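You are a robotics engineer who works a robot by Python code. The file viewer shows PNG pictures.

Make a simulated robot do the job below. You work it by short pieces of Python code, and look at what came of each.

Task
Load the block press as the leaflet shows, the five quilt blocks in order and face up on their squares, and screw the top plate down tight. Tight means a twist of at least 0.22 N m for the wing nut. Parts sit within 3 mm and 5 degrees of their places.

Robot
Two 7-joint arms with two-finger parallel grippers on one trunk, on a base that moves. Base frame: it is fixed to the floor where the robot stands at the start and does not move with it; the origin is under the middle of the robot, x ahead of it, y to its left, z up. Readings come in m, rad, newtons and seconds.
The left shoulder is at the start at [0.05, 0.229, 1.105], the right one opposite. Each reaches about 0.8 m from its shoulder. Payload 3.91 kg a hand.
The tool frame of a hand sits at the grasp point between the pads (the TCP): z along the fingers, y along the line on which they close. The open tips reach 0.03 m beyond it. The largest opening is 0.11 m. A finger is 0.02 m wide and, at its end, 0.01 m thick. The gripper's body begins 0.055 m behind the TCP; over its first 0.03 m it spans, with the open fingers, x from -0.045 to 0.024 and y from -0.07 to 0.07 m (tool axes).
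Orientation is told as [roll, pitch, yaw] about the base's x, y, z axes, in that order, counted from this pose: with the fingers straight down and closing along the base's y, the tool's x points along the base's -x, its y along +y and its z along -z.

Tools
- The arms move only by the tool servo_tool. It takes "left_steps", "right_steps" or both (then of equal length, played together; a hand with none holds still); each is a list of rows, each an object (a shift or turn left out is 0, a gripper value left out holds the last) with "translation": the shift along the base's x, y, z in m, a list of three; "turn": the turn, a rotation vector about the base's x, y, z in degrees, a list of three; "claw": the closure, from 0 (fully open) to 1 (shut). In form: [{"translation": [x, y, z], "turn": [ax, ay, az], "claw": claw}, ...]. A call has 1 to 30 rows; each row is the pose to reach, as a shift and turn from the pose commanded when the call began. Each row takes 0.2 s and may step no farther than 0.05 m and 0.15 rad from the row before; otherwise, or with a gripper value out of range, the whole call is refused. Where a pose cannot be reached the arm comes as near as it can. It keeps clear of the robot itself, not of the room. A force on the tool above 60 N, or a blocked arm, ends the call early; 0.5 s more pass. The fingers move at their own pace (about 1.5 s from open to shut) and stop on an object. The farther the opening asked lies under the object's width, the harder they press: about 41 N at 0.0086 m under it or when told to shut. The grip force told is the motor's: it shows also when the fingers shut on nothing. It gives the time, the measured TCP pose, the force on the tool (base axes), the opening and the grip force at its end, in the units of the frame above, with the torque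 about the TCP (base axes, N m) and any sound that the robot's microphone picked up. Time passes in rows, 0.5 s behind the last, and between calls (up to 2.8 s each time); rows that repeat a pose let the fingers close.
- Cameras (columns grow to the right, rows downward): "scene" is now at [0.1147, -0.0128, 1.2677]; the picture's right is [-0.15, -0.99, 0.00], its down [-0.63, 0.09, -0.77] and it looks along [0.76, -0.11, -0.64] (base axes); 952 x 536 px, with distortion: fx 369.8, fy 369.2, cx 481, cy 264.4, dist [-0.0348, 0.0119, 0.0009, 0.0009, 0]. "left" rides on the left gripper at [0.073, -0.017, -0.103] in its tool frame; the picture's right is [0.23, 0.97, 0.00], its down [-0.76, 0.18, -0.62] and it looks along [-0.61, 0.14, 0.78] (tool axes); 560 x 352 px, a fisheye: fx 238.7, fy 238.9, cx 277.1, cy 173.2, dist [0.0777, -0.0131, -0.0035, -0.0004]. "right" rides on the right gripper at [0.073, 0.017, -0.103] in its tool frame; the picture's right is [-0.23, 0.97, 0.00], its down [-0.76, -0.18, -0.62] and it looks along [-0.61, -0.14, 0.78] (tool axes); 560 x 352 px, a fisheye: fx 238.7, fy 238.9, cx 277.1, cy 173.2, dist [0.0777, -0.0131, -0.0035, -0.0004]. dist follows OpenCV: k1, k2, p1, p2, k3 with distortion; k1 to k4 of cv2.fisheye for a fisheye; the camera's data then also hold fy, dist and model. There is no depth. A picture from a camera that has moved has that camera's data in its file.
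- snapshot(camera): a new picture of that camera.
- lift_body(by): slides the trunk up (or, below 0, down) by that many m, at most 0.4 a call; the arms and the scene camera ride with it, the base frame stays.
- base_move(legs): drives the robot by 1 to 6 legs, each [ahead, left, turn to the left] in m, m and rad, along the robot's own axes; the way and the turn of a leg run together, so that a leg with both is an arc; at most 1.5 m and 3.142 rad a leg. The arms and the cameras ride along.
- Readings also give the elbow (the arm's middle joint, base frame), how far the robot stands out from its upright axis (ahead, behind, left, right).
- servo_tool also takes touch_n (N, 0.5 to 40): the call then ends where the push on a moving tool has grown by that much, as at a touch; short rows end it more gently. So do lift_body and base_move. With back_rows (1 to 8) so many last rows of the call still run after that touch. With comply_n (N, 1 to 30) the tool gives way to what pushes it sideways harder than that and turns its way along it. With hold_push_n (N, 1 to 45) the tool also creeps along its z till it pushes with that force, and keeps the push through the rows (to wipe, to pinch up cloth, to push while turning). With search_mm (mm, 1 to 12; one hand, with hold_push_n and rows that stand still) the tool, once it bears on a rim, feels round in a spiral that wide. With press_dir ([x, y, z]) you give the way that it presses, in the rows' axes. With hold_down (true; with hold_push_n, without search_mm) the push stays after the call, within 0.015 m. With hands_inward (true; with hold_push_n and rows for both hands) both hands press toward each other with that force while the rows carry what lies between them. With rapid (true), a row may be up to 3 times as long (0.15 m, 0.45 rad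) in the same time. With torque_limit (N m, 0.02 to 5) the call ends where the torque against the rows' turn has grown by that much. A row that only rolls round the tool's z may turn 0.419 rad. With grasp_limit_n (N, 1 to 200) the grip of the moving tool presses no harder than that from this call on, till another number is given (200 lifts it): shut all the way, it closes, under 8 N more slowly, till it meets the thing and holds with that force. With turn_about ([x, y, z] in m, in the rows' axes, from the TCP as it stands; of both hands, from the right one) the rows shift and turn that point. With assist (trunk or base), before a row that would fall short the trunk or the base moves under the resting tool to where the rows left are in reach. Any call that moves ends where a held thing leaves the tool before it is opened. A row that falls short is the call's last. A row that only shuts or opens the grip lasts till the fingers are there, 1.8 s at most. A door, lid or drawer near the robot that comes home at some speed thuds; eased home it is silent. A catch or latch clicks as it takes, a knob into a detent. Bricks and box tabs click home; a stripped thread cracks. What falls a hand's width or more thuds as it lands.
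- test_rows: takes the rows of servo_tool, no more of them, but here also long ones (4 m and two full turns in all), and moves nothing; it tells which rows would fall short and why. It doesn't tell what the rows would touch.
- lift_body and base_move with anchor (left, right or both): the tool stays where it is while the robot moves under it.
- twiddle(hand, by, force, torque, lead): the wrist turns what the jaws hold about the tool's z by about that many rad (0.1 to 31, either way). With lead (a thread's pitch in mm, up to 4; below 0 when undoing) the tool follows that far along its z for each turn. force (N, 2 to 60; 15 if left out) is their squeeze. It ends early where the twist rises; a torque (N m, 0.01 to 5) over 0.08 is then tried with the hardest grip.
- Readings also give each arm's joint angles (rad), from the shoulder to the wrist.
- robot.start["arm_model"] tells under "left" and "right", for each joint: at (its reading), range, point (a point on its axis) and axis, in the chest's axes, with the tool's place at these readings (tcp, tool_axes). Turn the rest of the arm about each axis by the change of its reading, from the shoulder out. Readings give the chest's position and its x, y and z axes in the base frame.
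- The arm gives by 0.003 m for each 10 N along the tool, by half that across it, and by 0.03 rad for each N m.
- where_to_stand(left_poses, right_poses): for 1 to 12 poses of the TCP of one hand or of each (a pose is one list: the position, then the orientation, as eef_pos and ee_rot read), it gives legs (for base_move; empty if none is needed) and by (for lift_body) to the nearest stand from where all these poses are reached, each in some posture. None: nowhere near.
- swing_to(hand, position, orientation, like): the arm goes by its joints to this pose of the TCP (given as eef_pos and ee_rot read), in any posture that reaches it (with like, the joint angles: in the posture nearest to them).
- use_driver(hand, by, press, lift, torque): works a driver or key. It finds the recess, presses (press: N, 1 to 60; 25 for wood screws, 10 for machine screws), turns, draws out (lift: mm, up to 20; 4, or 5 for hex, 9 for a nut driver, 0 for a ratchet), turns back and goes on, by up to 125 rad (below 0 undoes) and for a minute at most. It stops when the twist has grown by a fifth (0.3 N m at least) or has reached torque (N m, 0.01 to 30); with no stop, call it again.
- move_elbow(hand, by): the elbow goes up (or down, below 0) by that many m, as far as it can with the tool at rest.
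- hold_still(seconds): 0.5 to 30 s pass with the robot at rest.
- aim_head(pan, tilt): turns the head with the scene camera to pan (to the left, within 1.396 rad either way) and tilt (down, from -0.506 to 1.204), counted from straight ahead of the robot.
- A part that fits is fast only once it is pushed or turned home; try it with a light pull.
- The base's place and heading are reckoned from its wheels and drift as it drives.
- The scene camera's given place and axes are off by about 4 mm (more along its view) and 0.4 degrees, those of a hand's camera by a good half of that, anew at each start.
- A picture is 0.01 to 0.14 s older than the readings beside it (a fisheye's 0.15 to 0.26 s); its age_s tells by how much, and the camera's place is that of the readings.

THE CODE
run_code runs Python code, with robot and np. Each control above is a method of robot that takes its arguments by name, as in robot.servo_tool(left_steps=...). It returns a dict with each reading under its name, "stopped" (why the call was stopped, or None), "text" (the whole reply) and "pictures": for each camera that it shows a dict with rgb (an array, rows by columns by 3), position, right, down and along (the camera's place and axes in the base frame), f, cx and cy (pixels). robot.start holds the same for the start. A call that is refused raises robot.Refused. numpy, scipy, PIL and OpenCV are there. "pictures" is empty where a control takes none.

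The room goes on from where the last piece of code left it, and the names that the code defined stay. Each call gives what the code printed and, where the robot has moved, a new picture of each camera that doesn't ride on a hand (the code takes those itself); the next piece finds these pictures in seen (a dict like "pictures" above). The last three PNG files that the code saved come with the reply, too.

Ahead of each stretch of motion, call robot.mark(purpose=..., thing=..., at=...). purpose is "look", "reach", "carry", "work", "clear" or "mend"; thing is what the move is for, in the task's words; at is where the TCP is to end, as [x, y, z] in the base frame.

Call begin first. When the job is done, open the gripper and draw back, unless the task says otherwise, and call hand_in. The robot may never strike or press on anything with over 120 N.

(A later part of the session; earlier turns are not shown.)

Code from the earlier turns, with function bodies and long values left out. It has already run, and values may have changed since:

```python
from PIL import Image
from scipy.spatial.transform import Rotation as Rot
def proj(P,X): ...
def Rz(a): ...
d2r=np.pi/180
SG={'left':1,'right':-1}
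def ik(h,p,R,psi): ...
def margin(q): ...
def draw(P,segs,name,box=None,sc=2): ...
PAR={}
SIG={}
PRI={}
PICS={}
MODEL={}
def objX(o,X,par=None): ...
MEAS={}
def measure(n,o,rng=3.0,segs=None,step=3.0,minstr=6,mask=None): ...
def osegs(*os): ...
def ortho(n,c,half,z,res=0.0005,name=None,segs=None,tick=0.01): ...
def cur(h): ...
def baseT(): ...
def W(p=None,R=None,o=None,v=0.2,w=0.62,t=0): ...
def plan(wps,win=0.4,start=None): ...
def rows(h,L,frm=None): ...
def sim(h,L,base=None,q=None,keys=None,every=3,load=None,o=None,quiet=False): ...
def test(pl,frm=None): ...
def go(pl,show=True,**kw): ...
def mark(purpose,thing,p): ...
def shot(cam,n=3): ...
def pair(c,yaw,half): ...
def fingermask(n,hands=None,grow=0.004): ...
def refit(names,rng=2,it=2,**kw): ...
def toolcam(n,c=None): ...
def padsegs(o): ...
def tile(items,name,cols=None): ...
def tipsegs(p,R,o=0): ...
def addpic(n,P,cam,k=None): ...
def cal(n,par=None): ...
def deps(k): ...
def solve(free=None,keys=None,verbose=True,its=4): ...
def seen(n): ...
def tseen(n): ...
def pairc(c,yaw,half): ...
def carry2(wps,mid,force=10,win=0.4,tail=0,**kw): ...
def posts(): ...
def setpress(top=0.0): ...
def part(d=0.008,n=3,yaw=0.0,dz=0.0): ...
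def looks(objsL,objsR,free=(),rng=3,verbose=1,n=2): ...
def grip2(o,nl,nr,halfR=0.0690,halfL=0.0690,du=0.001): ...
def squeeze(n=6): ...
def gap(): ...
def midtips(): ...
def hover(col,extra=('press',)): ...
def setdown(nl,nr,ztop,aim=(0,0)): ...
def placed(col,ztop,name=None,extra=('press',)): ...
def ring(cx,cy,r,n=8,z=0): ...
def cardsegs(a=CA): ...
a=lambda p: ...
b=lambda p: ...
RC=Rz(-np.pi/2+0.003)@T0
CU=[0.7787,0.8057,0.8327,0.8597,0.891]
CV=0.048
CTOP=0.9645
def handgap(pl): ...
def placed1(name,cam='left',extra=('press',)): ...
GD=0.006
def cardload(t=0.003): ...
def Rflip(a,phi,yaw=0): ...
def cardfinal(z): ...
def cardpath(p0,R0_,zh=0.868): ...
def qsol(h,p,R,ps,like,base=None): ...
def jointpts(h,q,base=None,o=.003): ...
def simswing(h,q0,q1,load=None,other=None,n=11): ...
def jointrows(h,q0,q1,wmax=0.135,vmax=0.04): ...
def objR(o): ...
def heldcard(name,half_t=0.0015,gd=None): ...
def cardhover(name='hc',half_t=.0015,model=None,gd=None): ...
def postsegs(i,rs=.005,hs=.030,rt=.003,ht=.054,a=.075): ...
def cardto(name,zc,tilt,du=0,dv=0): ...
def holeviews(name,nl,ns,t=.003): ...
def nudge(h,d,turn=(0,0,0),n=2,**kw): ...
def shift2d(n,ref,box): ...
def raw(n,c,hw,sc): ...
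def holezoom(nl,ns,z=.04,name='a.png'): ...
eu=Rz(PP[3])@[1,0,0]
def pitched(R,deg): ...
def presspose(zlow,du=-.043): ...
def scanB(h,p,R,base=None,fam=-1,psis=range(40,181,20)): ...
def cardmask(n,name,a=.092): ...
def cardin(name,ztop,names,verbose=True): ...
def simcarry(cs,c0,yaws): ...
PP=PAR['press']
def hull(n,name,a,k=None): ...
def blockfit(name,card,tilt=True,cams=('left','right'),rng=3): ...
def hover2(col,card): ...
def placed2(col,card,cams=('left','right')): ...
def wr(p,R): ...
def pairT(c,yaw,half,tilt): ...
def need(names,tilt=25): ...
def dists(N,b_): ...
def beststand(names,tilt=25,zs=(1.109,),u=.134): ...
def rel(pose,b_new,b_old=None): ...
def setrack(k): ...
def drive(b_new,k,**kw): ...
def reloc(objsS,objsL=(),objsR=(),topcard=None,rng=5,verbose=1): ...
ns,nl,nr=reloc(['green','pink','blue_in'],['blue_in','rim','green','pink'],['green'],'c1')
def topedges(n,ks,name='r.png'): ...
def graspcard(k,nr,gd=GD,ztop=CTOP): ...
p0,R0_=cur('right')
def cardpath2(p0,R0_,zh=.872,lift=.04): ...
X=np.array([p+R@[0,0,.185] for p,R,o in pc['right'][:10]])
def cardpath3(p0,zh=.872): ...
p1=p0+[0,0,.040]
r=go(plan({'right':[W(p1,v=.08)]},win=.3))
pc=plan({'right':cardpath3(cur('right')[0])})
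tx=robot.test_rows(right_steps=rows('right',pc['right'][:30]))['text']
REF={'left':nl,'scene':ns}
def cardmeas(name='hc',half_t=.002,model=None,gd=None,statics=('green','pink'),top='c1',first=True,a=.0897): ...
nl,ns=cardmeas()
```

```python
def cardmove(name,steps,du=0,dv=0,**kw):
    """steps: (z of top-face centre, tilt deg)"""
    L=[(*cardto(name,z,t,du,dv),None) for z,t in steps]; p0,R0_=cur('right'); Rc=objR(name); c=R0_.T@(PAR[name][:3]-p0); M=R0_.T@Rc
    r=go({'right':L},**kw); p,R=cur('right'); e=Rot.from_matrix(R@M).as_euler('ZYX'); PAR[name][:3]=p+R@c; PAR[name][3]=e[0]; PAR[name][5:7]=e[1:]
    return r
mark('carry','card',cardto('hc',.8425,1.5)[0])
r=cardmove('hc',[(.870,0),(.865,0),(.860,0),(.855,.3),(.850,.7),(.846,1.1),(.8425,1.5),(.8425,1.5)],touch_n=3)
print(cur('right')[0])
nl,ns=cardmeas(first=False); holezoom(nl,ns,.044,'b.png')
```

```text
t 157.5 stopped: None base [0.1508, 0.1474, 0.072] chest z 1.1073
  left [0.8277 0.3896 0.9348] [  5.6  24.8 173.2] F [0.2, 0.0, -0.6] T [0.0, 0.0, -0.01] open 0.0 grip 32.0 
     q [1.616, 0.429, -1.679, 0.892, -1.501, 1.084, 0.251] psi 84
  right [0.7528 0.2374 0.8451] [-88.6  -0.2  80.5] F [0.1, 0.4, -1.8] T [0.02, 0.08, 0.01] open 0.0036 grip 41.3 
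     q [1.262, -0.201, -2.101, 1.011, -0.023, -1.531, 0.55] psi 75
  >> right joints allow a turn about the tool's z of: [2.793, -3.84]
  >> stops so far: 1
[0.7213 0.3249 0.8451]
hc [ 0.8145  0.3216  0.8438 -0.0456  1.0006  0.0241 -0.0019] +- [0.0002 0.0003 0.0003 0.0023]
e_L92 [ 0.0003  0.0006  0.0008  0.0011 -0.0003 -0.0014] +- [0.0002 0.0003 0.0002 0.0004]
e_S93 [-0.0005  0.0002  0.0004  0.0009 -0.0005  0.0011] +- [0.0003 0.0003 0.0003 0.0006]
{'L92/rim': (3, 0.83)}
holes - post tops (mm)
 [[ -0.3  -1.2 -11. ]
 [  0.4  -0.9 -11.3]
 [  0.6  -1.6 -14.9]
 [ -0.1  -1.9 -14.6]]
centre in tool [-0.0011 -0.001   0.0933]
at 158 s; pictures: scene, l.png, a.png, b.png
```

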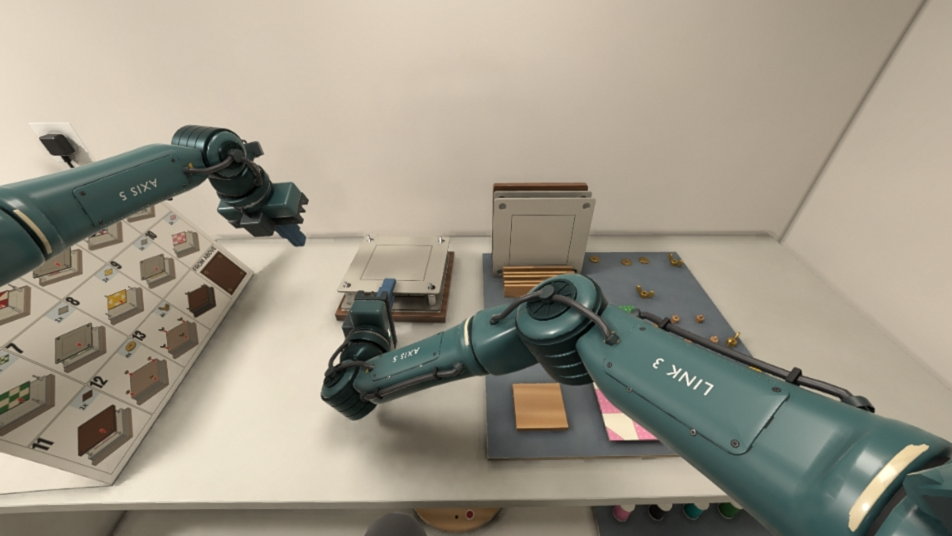

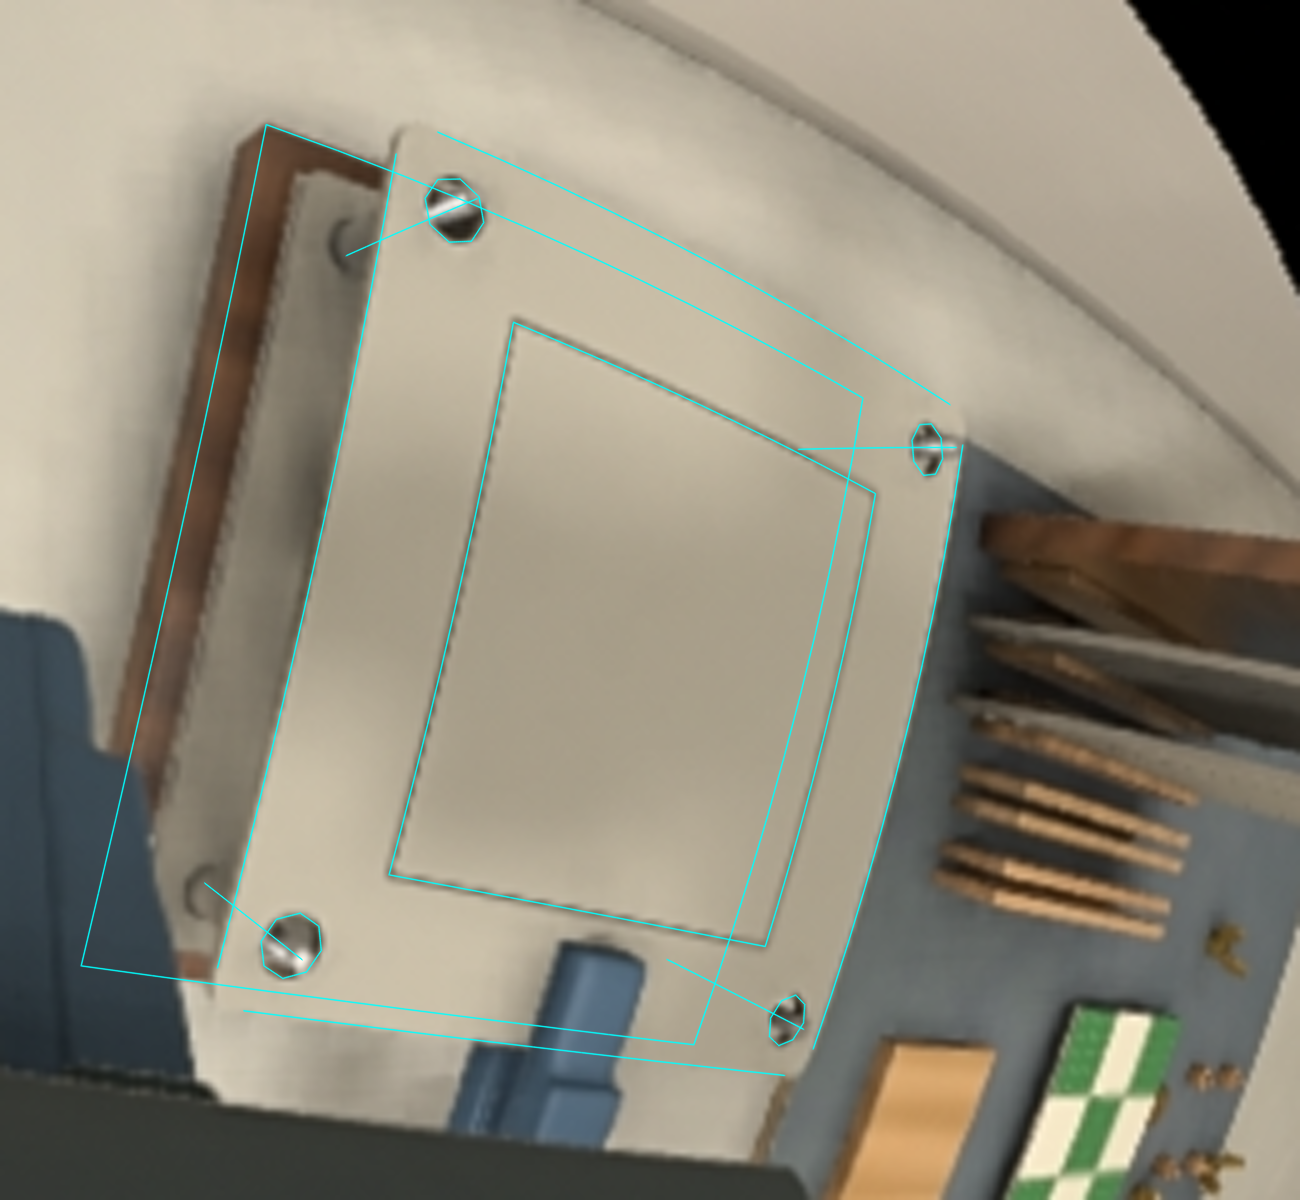

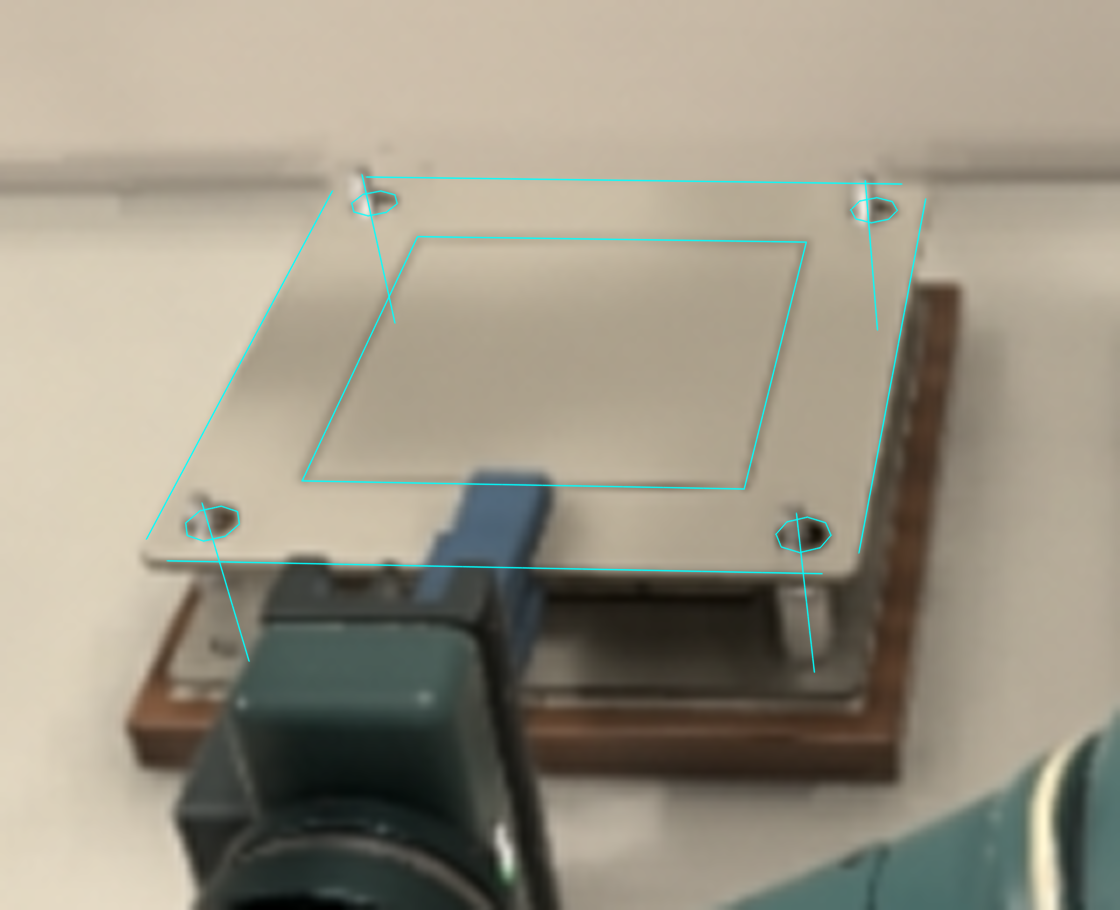

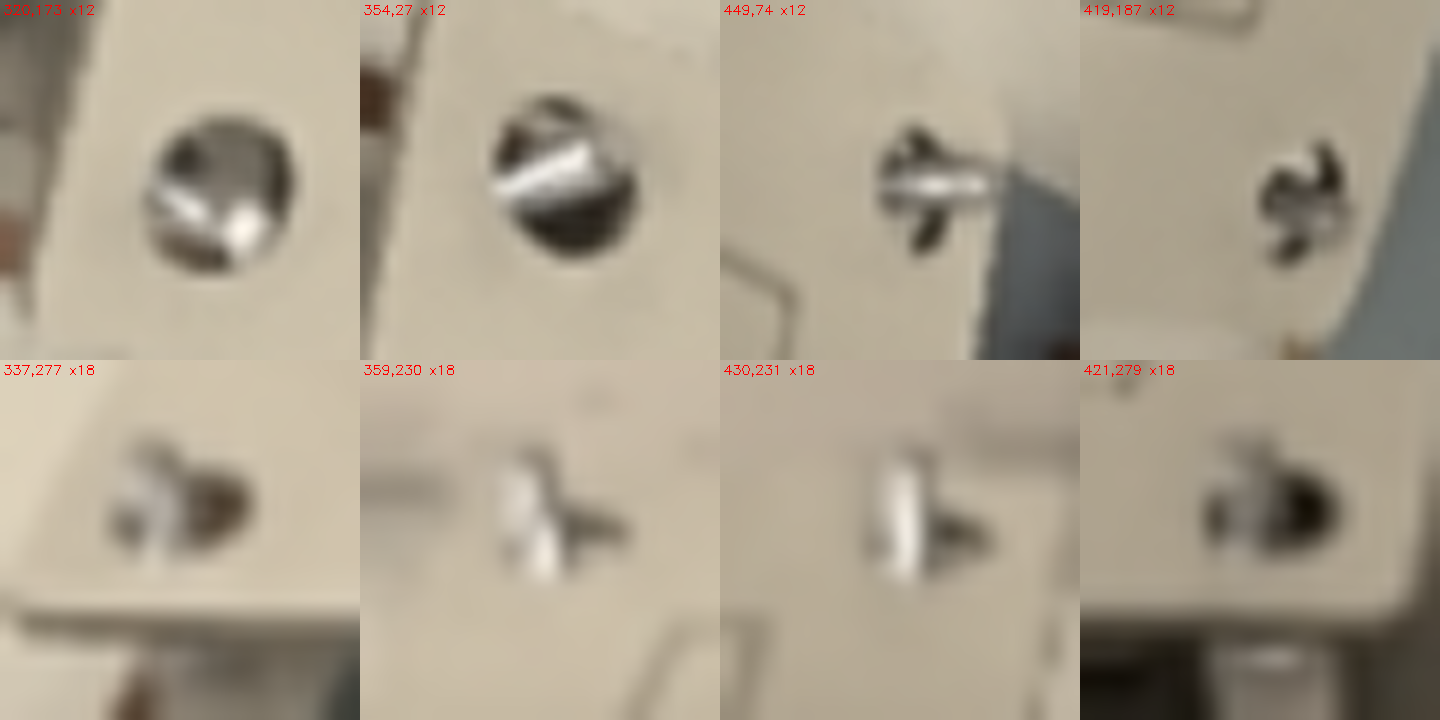

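```python
mark('carry','card',cardto('hc',.827,5.5)[0])
r=cardmove('hc',[(.8415,2.0),(.8395,2.6),(.838,3),(.8365,3.3),(.835,3.6),(.833,4.0),(.831,4.5),(.829,5),(.8272,5.5)],touch_n=2.5)
print(cur('right')[0])
nl=shot('left',3); ns=shot('scene',3); holezoom(nl,ns,.03,'b.png'); draw(cal(nl),[],'l.png',(260,0,560,260),3)
```

```text
t 159.7 stopped: None base [0.1508, 0.1475, 0.072] chest z 1.1073
  left [0.8278 0.3897 0.9346] [  5.6  24.8 173.2] F [-0.8, -0.2, 0.0] T [0.02, 0.01, 0.04] open 0.0 grip 32.3 
     q [1.616, 0.429, -1.679, 0.892, -1.501, 1.084, 0.251] psi 84
  right [0.7512 0.2391 0.8337] [-84.6   0.   80.8] F [0.2, 0.2, -0.7] T [-0.03, 0.01, 0.01] open 0.0036 grip 40.8 
     q [1.255, -0.192, -2.073, 1.016, 0.01, -1.492, 0.525] psi 76
  >> right joints allow a turn about the tool's z of: [2.967, -3.84]
  >> stops so far: 1
[0.7195 0.3264 0.8337]
at 160 s; pictures: scene, b.png, l.png
```

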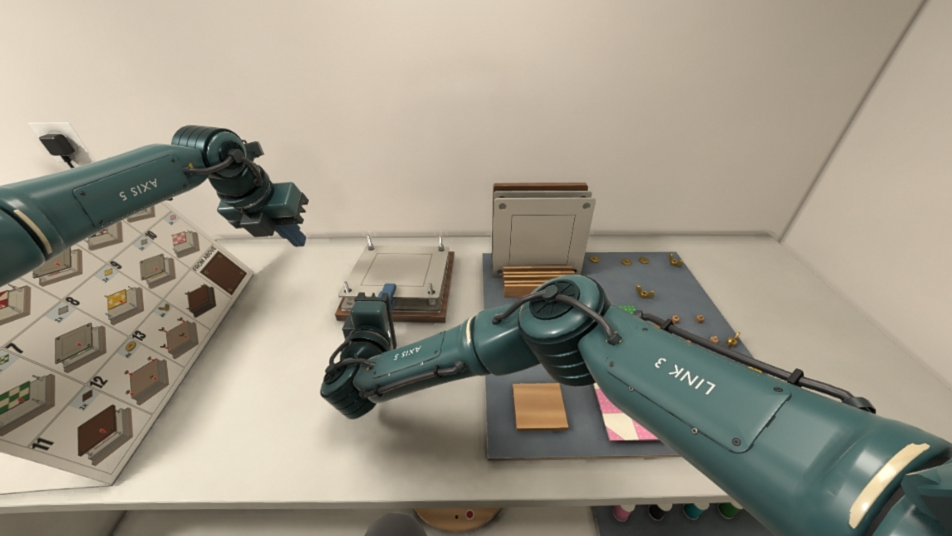

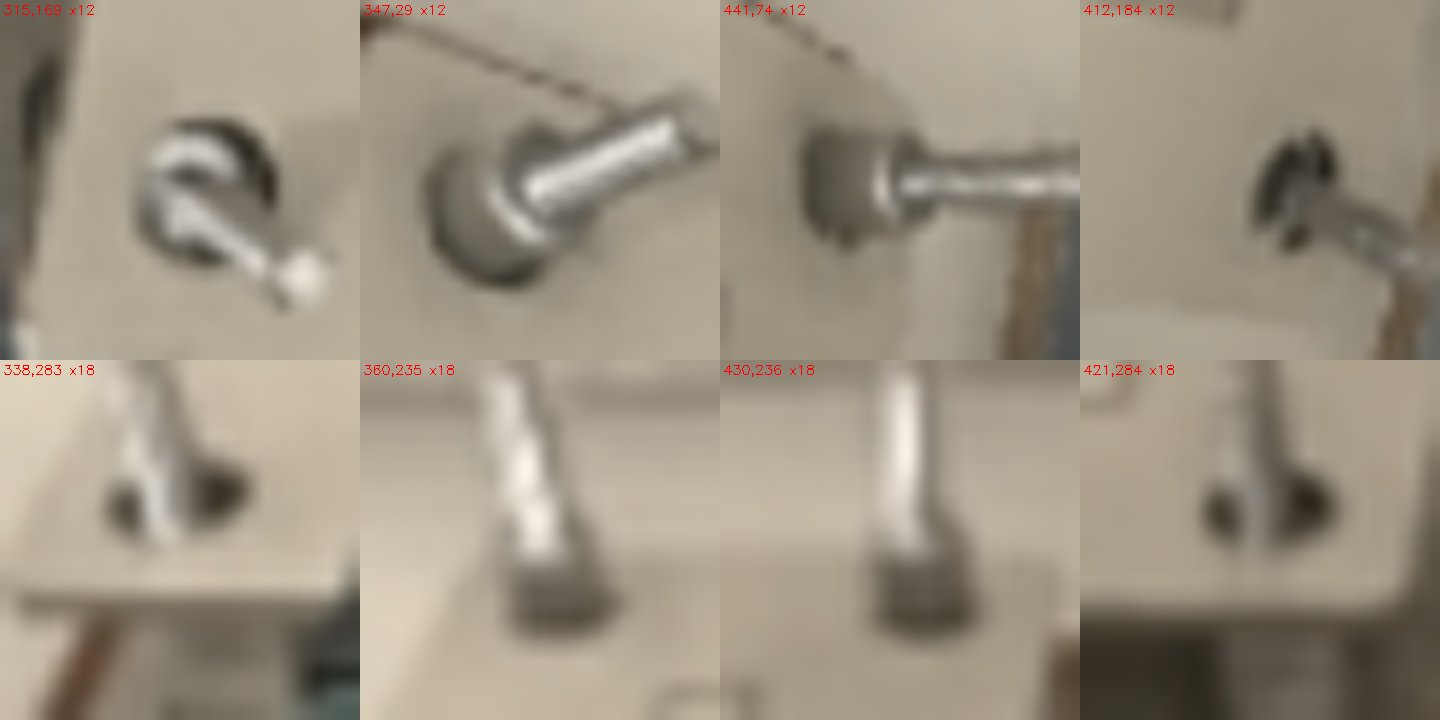

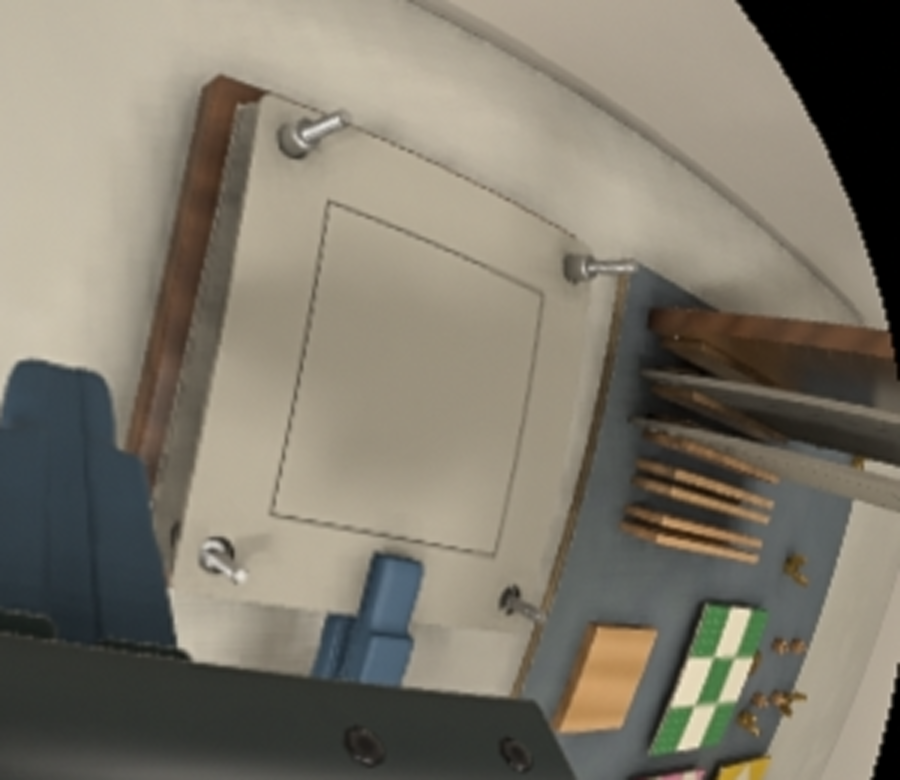

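```python
p,R=cur('right')
mark('clear','card',p-eu*.042+[0,0,.005])
L=[(p+[0,0,.001],R,o) for o in (.008,.016,.022)]+plan({'right':[W(p-eu*.042+[0,0,.005],R,v=.07)]},start={'right':(p+[0,0,.001],R)})['right']
go({'right':L})
nl=shot('left',3); ns=shot('scene',3); draw(cal(nl),[],'l.png',(260,0,560,260),3)
A=ortho('S87',(.76,-.18),(.16,.11),.7895,.0004); B=ortho('L78',(.76,-.18),(.16,.11),.7895,.0004); C=ortho(ns,(.76,-.18),(.16,.11),.7895,.0004)
Image.fromarray(np.hstack([A,B,C])).save('a.png')
```

```text
t 162.2 stopped: None base [0.1508, 0.1475, 0.072] chest z 1.1074
  left [0.8277 0.3896 0.9347] [  5.6  24.8 173.2] F [-0.7, 0.1, 0.3] T [-0.03, 0.0, -0.02] open 0.0 grip 32.3 
     q [1.616, 0.429, -1.679, 0.892, -1.501, 1.084, 0.251] psi 84
  right [0.7112 0.2443 0.8393] [-84.5   0.   80.8] F [-0.3, -0.6, -0.5] T [-0.03, 0.01, -0.01] open 0.0216 grip 0.1 
     q [1.257, -0.178, -2.058, 1.176, 0.002, -1.637, 0.517] psi 79
  >> right joints allow a turn about the tool's z of: [2.967, -3.84]
  >> stops so far: 1
at 162 s; pictures: scene, l.png, a.png
```

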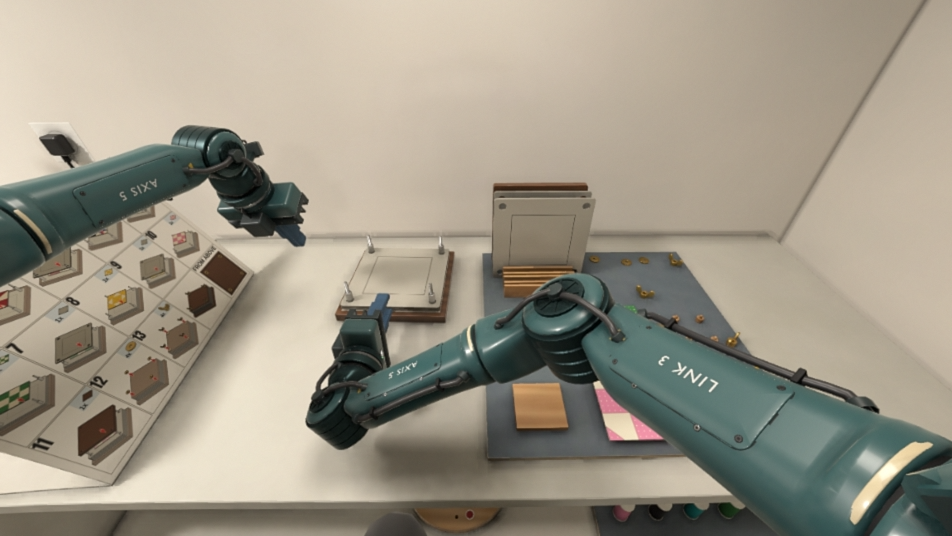

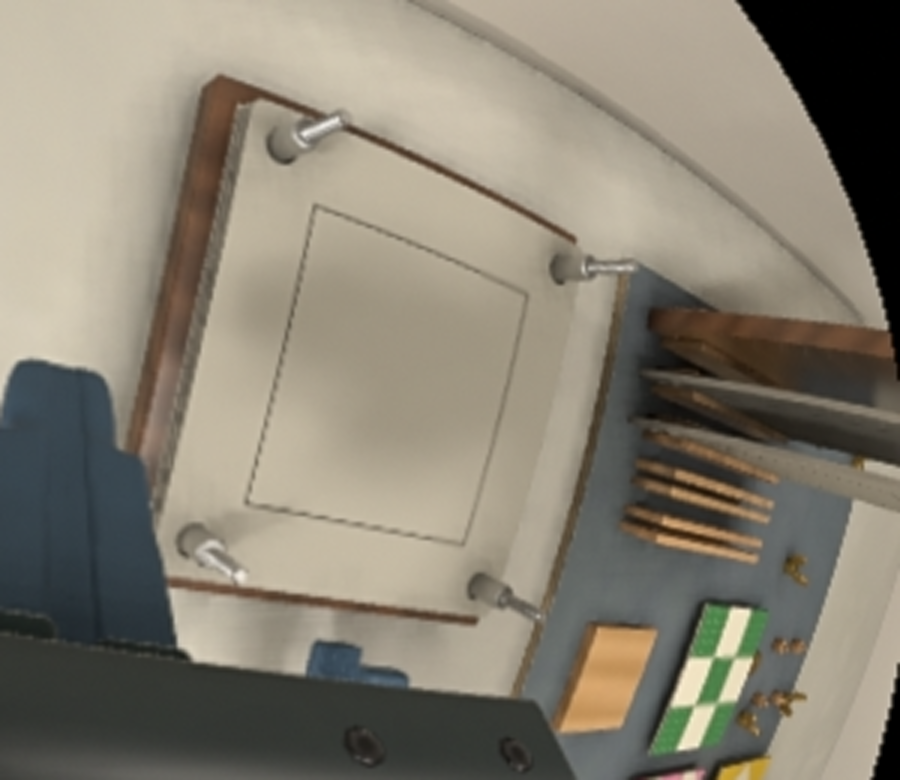

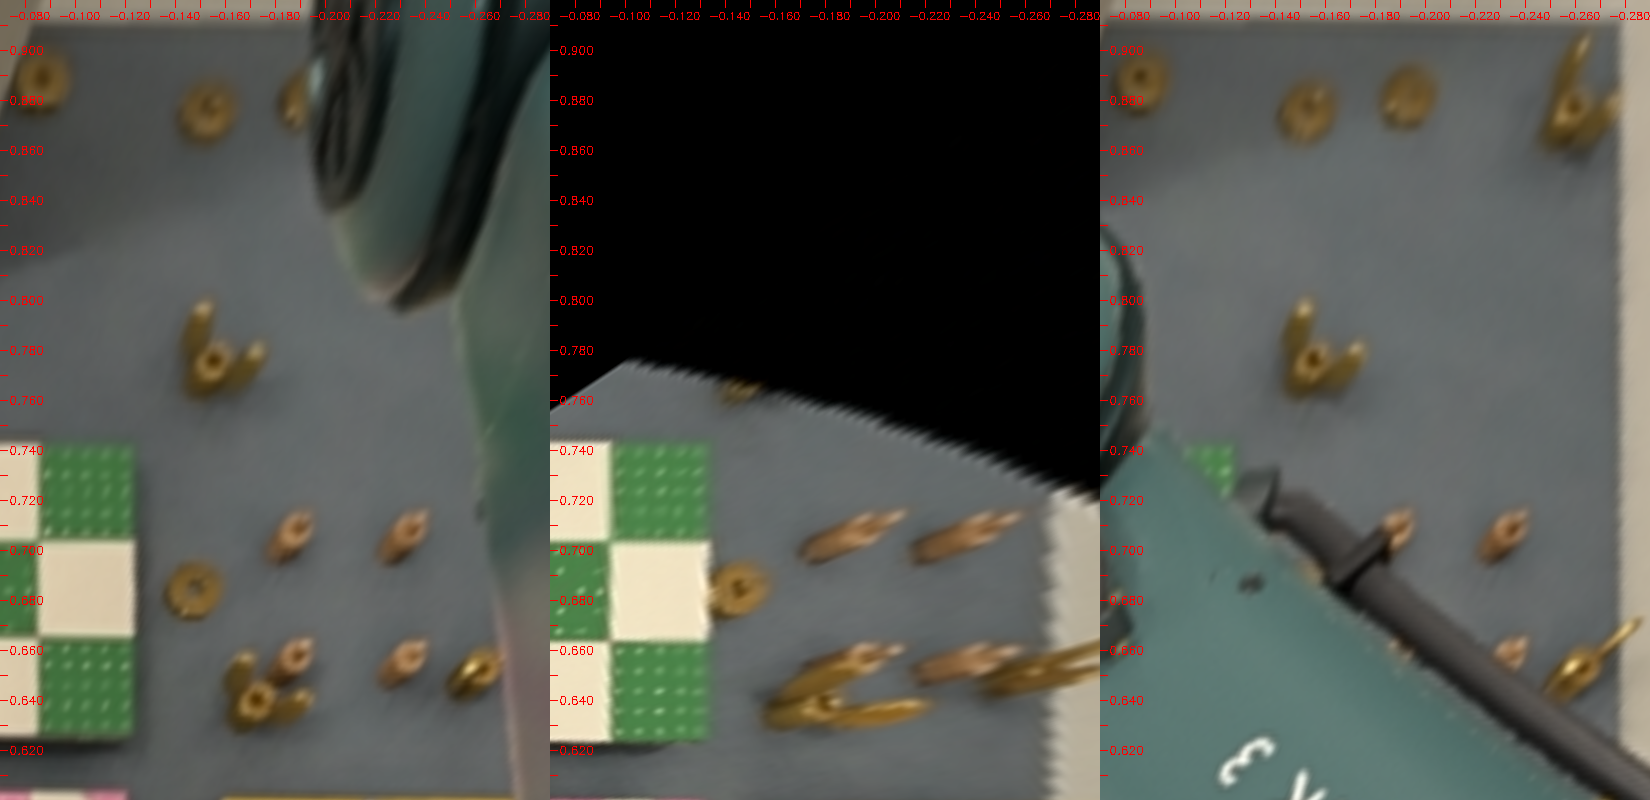

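```python
for n in (nl,ns):
    e=PAR['e_'+REF[PICS[n]['cam']]]; PAR['e_'+n][:]=e; PRI['e_'+n][:]=e; SIG['e_'+n][:]=[.0003]*3+[.0006]*3
cardin('c2',.8117,[nl,ns]); draw(cal(nl),osegs('c2','rim'),'b.png',(280,0,540,240),4)
setpress(.014)
gG=pair(PAR['green'][:3]+[-.001,0,.02],PAR['green'][3],.0705)
p,R=cur('right')
pl=plan({'right':[W([0.64,0.255,0.885],Rflip(64,64),o=0,w=.7),W([0.64,0.0,0.895],gG['right'][1],w=.7),W(gG['right'][0]+[-.002,0.012,.022],v=.19),W(*gG['right'],v=.08),W(t=.3)],
         'left':[W([0.75,0.44,0.935]),W([0.68,0.21,0.915],gG['left'][1]),W(gG['left'][0]+[0.0,0.03,.026],v=.2),W(*gG['left'],v=.08),W(t=.3)]})
sim('right',pl['right'],quiet=True); sim('left',pl['left'],quiet=True); print(handgap(pl)); test(pl)
```

```text
c2 [ 0.8136  0.324   0.8118 -0.0414  1.0001  0.002   0.0002] +- [0.0002 0.0002 0.0003 0.0022]
e_L96 [ 0.0003  0.0006  0.0009  0.001  -0.0001 -0.0015] +- [0.0002 0.0002 0.0002 0.0005]
e_S97 [-0.0006  0.0003  0.0003  0.001   0.      0.0013] +- [0.0003 0.0003 0.0003 0.0005]
{}
c2 top z 0.8118 tilt deg [0.11 0.01]
right 25 rows; margin 0.25 dmax 0.522 {'leaf': (0.251, 0), 'rack': (0.158, 17), 'wall': (0.281, 0), 'rwall': (0.197, 21), 'table': (0.008, 0), 'press': (0.018, 0), 'post0': (0.049, 2), 'post1': (0.072, 0), 'post2': (0.189, 0), 'post3': (0.184, 0), 'rails': (0.107, 16)}
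left 25 rows; margin -0.13 dmax 0.587 {'leaf': (0.152, 4), 'rack': (0.123, 23), 'wall': (0.168, 0), 'rwall': (0.549, 23), 'table': (0.028, 24), 'press': (0.075, 14), 'post0': (0.045, 12), 'post1': (0.048, 6), 'post2': (0.13, 1), 'post3': (0.166, 10), 'rails': (0.078, 22)}
[0.156, 0.16, 0.16, 0.162, 0.165, 0.165, 0.161, 0.152, 0.139, 0.129, 0.119, 0.111, 0.107, 0.105, 0.105, 0.1, 0.09, 0.079, 0.069, 0.059, 0.052, 0.045, 0.042, 0.042, 0.042]
test: left hand would fall short: row 21, 22, 23, 24, 25 (row 21: joint 2 at its end (1 is at the shoulder); short by 0.01 m and 0.0 rad; no clear posture reaches the last pose from here; it does with the base 0.0 m ahead and -0.1 to the left and the trunk moved by -0.15; it does with the tool turned by [-0.471, 0.035, -0.227] rad about the base axes; with assist the robot looks for a place from which the rows are in reach)
at 162 s; pictures: scene, b.png
```

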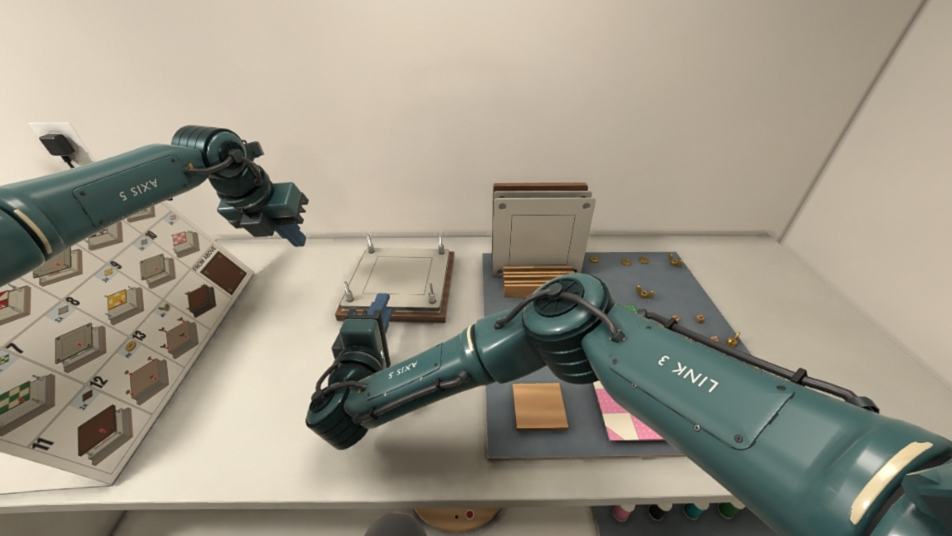

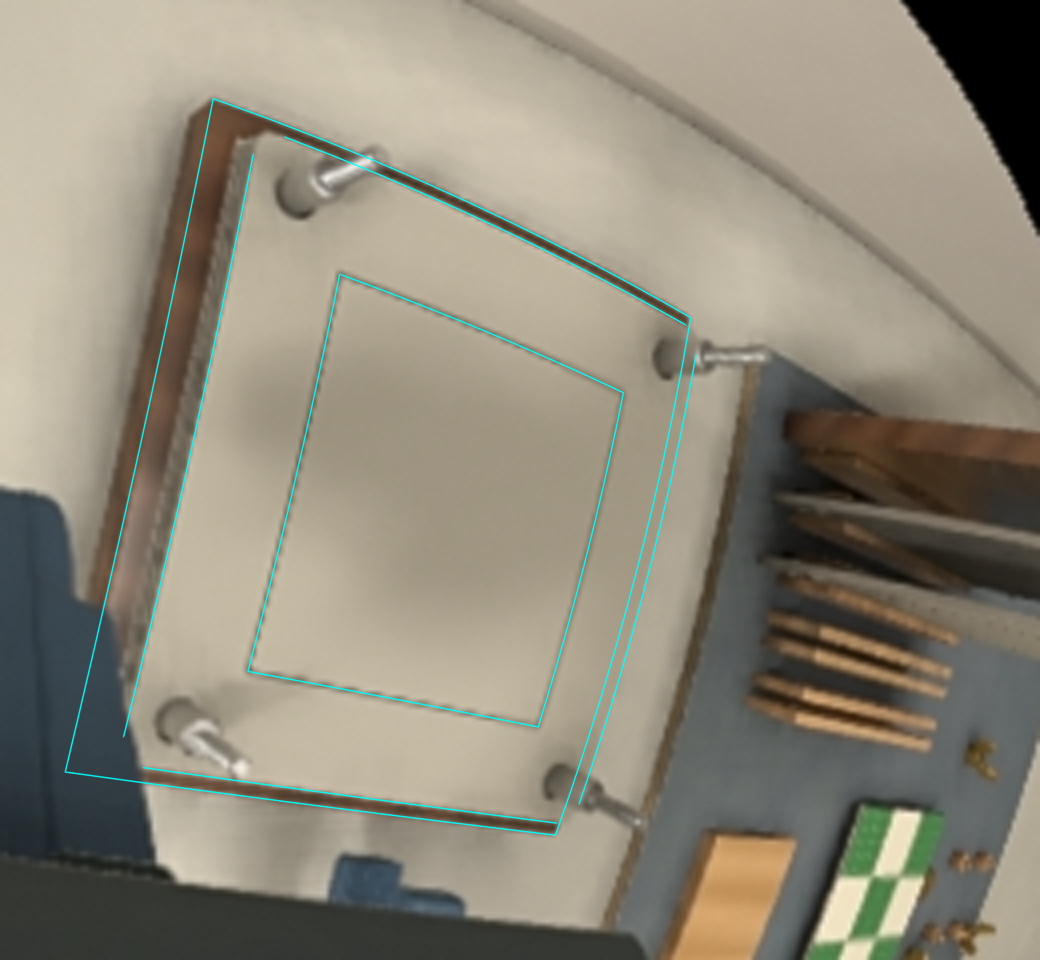

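```python
FAM={'left':1,'right':-1}
def bestm(h,b_,p,R,psis=range(50,171,10),fam=None):
    Rb=Rz(b_[2]); c=np.array([b_[0],b_[1],b_[3]]); pp=Rb.T@(p-c); RR=Rb.T@R; fam=FAM[h] if fam is None else fam
    d=np.linalg.norm(pp-.19*RR[:,2]-[.05,.229*SG[h],0]); best=(-9,None,None)
    for ps in psis:
        Q,E=ik(h,pp,RR,ps*d2r)
        for q in Q:
            if fam==0 or q[5]*fam>0:
                m=margin(q)
                if m>best[0]: best=(m,ps,q)
    return best[0],d,best[1],best[2]
def poses(n,tilt=25):
    if n in('green','yellow','pink'):
        return [(h,*pairT(PAR[n][:3]+[0,0,dz],0,.0694,tilt)[h]) for h in SG for dz in(-.004,.03)]
    if n=='press': return [(h,*pairT(np.r_[PP[:2]+[.002,0],z],PP[3],.069,tilt)[h]) for h in SG for z in (.82,.872)]
    if n[0]=='c': return [('right',np.array([CU[int(n[1])-1],CV,CTOP+GD+dz]),RC) for dz in (0,.04)]
    if n=='put': return [('right',*cardfinal(z)) for z in (.836,.872)]
def score(P_,b_):
    r=[bestm(h,b_,p,R,range(60,161,20)) for h,p,R in P_]; return min(min(m,(.606-d)*10) for m,d,_,_ in r)
def smap(names,tilt=25,vs=np.arange(0.04,.30,.02),ths=range(-15,31,5),z=1.109):
    P_=sum([poses(n,tilt) for n in names],[]); print(names,tilt,z); print('     v',' '.join('%5.2f'%v for v in vs))
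    for th in ths: print('th %3d'%th,' '.join('%5.2f'%s if s>0 else '    .' for s in [score(P_,(.134,v,th*d2r,z)) for v in vs]))
smap(['green']); smap(['yellow']); smap(['press']); smap(['pink'])
```

```text
['green'] 25 1.109
     v  0.04  0.06  0.08  0.10  0.12  0.14  0.16  0.18  0.20  0.22  0.24  0.26  0.28
th -15  0.70  0.71  0.71  0.71  0.67  0.60  0.56  0.49  0.42  0.35  0.27  0.18  0.08
th -10  0.71  0.71  0.67  0.61  0.57  0.50  0.44  0.37  0.29  0.21  0.12  0.02     .
th  -5  0.67  0.61  0.58  0.51  0.45  0.38  0.31  0.24  0.16  0.07     .     .     .
th   0  0.58  0.52  0.46  0.39  0.32  0.25  0.18  0.10  0.01     .     .     .     .
th   5  0.46  0.40  0.34  0.27  0.20  0.12  0.04     .     .     .     .     .     .
th  10  0.34  0.28  0.21  0.14  0.07     .     .     .     .     .     .     .     .
th  15  0.22  0.16  0.09  0.01     .     .     .     .     .     .     .     .     .
th  20  0.10  0.03     .     .     .     .     .     .     .     .     .     .     .
th  25     .     .     .     .     .     .     .     .     .     .     .     .     .
th  30     .     .     .     .     .     .     .     .     .     .     .     .     .
['yellow'] 25 1.109
     v  0.04  0.06  0.08  0.10  0.12  0.14  0.16  0.18  0.20  0.22  0.24  0.26  0.28
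th -15  0.41  0.37  0.32  0.25  0.19  0.12  0.04     .     .     .     .     .     .
th -10  0.35  0.29  0.22  0.15  0.08  0.01     .     .     .     .     .     .     .
th  -5  0.25  0.19  0.12  0.05     .     .     .     .     .     .     .     .     .
th   0  0.16  0.09  0.02     .     .     .     .     .     .     .     .     .     .
th   5  0.07  0.00     .     .     .     .     .     .     .     .     .     .     .
th  10     .     .     .     .     .     .     .     .     .     .     .     .     .
th  15     .     .     .     .     .     .     .     .     .     .     .     .     .
th  20     .     .     .     .     .     .     .     .     .     .     .     .     .
th  25     .     .     .     .     .     .     .     .     .     .     .     .     .
th  30     .     .     .     .     .     .     .     .     .     .     .     .     .
['press'] 25 1.109
     v  0.04  0.06  0.08  0.10  0.12  0.14  0.16  0.18  0.20  0.22  0.24  0.26  0.28
th -15     .     .     .     .     .     .     .     .     .     .     .     .     .
th -10     .     .     .     .     .     .     .     .     .     .     .     .     .
th  -5     .     .     .     .     .     .     .     .     .     .     .  0.04  0.11
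th   0     .     .     .     .     .     .     .     .     .  0.08  0.16  0.24  0.31
th   5     .     .     .     .     .     .  0.00  0.10  0.19  0.28  0.33  0.30  0.27
th  10     .     .     .     .     .  0.10  0.15  0.16  0.15  0.14  0.12  0.10  0.07
th  15     .     .     .     .     .     .     .     .     .     .     .     .     .
th  20     .     .     .     .     .     .     .     .     .     .     .     .     .
th  25     .     .     .     .     .     .     .     .     .     .     .     .     .
th  30     .     .     .     .     .     .     .     .     .     .     .     .     .
['pink'] 25 1.109
     v  0.04  0.06  0.08  0.10  0.12  0.14  0.16  0.18  0.20  0.22  0.24  0.26  0.28
th -15  0.31  0.37  0.40  0.40  0.41  0.42  0.43  0.43  0.39  0.36  0.29  0.23  0.16
th -10  0.34  0.33  0.32  0.32  0.33  0.34  0.35  0.37  0.32  0.26  0.19  0.12  0.05
th  -5  0.26  0.25  0.25  0.25  0.26  0.27  0.28  0.29  0.23  0.16  0.09  0.02     .
th   0  0.19  0.18  0.18  0.18  0.19  0.20  0.22  0.20  0.13  0.06     .     .     .
th   5  0.12  0.11  0.11  0.11  0.12  0.14  0.16  0.11  0.04     .     .     .     .
th  10  0.05  0.05  0.05  0.05  0.06  0.08  0.08  0.02     .     .     .     .     .
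th  15     .     .     .     .  0.01  0.03     .     .     .     .     .     .     .
th  20     .     .     .     .     .     .     .     .     .     .     .     .     .
th  25     .     .     .     .     .     .     .     .     .     .     .     .     .
th  30     .     .     .     .     .     .     .     .     .     .     .     .     .
at 162 s; pictures: none, as the robot has not moved
```

```python
BN=(.134,.13,3*d2r,1.109)
gG=pair(PAR['green'][:3]+[-.001,0,.024],PAR['green'][3],.0705)
gr=rel(gG['right'],BN); gl=rel(gG['left'],BN); print(gr[0],gl[0])
pl=plan({'right':[W([0.645,0.265,0.88],Rflip(66,68),o=0,w=.7),W(gr[0]+[-.025,0.045,.03],gr[1],w=.7),W(*gr,v=.12)],
         'left':[W([0.76,0.45,0.935]),W(gl[0]+[0.0,0.09,.06],gl[1]),W(*gl,v=.2)]})
sim('right',pl['right'],quiet=True); sim('left',pl['left'],quiet=True); print(handgap(pl))
tx=robot.test_rows(**{h+'_steps':rows(h,pl[h]) for h in pl})['text']; print(tx)
if 'every row' in tx and min(handgap(pl))>.02:
    mark('reach','green block',gG['right'][0]); r=go(pl)
    if not r['stopped']:
        drive(BN,3); ns,nl,nr=reloc(['pink','c2'],['green'],['green','pink','yellow'],'c2')
        for h,m in (('left',nl),('right',nr)): print(h,'seen',tseen(m)[0],'read',cur(h)[0],gG[h][0])
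```

```text
[ 0.6943 -0.0242  0.8486] [0.6744 0.1202 0.8486]
right 18 rows; margin 0.25 dmax 0.522 {'leaf': (0.252, 0), 'rack': (0.114, 17), 'wall': (0.274, 17), 'rwall': (0.255, 17), 'table': (0.008, 0), 'press': (0.018, 0), 'post0': (0.049, 2), 'post1': (0.072, 0), 'post2': (0.189, 0), 'post3': (0.184, 0), 'rails': (0.049, 17)}
left 18 rows; margin 0.22 dmax 0.567 {'leaf': (0.155, 3), 'rack': (0.118, 17), 'wall': (0.168, 0), 'rwall': (0.653, 17), 'table': (0.032, 17), 'press': (0.067, 14), 'post0': (0.042, 11), 'post1': (0.045, 6), 'post2': (0.129, 3), 'post3': (0.165, 9), 'rails': (0.067, 17)}
[0.157, 0.162, 0.163, 0.166, 0.166, 0.16, 0.151, 0.139, 0.123, 0.11, 0.098, 0.089, 0.084, 0.082, 0.073, 0.059, 0.046, 0.042]
every row is in reach
t 166.4 stopped: None base [0.1508, 0.1475, 0.072] chest z 1.109
  left [0.6827 0.0403 0.848 ] [   5.3   24.9 -176.6] F [-0.2, 1.1, 0.2] T [-0.01, 0.01, -0.02] open 0.0 grip 31.8 
     q [1.531, -0.197, -1.834, 1.122, -1.922, 1.141, 1.422] psi 79
  right [ 0.684  -0.1059  0.8507] [  5.7 -24.9  -1.3] F [-0.4, 0.2, -0.2] T [0.0, 0.01, 0.0] open 0.0001 grip 31.7 
     q [1.009, 1.058, -1.145, 1.855, 1.031, -1.21, 0.86] psi 99
  >> left joints allow a turn about the tool's z of: [4.363, -1.92]
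  >> right joints allow a turn about the tool's z of: [3.491, -4.014]
  >> stops so far: 1
leg [-0.0043 -0.0345 -0.1377]
t 167.7 stopped: None base [0.1463, 0.114, -0.064] chest z 1.1099
  left [ 0.6604 -0.066   0.8484] [  5.5  24.8 175.5] F [0.1, 0.0, -1.0] T [0.03, -0.02, 0.0] open 0.0 grip 31.9 
     q [1.531, -0.195, -1.834, 1.122, -1.922, 1.14, 1.422] psi 79
  right [ 0.6403 -0.2101  0.8506] [  5.8 -24.9  -9.1] F [0.3, 0.1, -0.4] T [0.0, 0.02, 0.0] open 0.0001 grip 31.6 
     q [1.009, 1.058, -1.145, 1.855, 1.031, -1.21, 0.86] psi 99
  >> stops so far: 1
base T [0.1357 0.131  0.0537 1.1099]
st3 [-0.0007  0.0007  0.004 ] +- [0.0006 0.0008 0.0013]
e_S98 [-0.0005 -0.      0.001   0.0014 -0.0019  0.0006] +- [0.0006 0.0006 0.0005 0.001 ]
e_L99 [ 0.0002  0.0011  0.0018 -0.0007 -0.0001 -0.0014] +- [0.0006 0.0007 0.0004 0.0018]
e_R100 [ 0.0007 -0.001   0.     -0.0013  0.0002 -0.001 ] +- [0.0006 0.0006 0.0001 0.0014]
{}
base T [0.1336 0.1307 0.0548 1.1099]
left seen [0.6643 0.0141 0.8491] read [0.6633 0.0131 0.8484] [0.6635 0.0112 0.8486]
right seen [ 0.6606 -0.1319  0.85  ] read [ 0.6605 -0.1324  0.8506] [ 0.6633 -0.1345  0.8486]
at 168 s; pictures: scene, a.png, l.png, r.png
```

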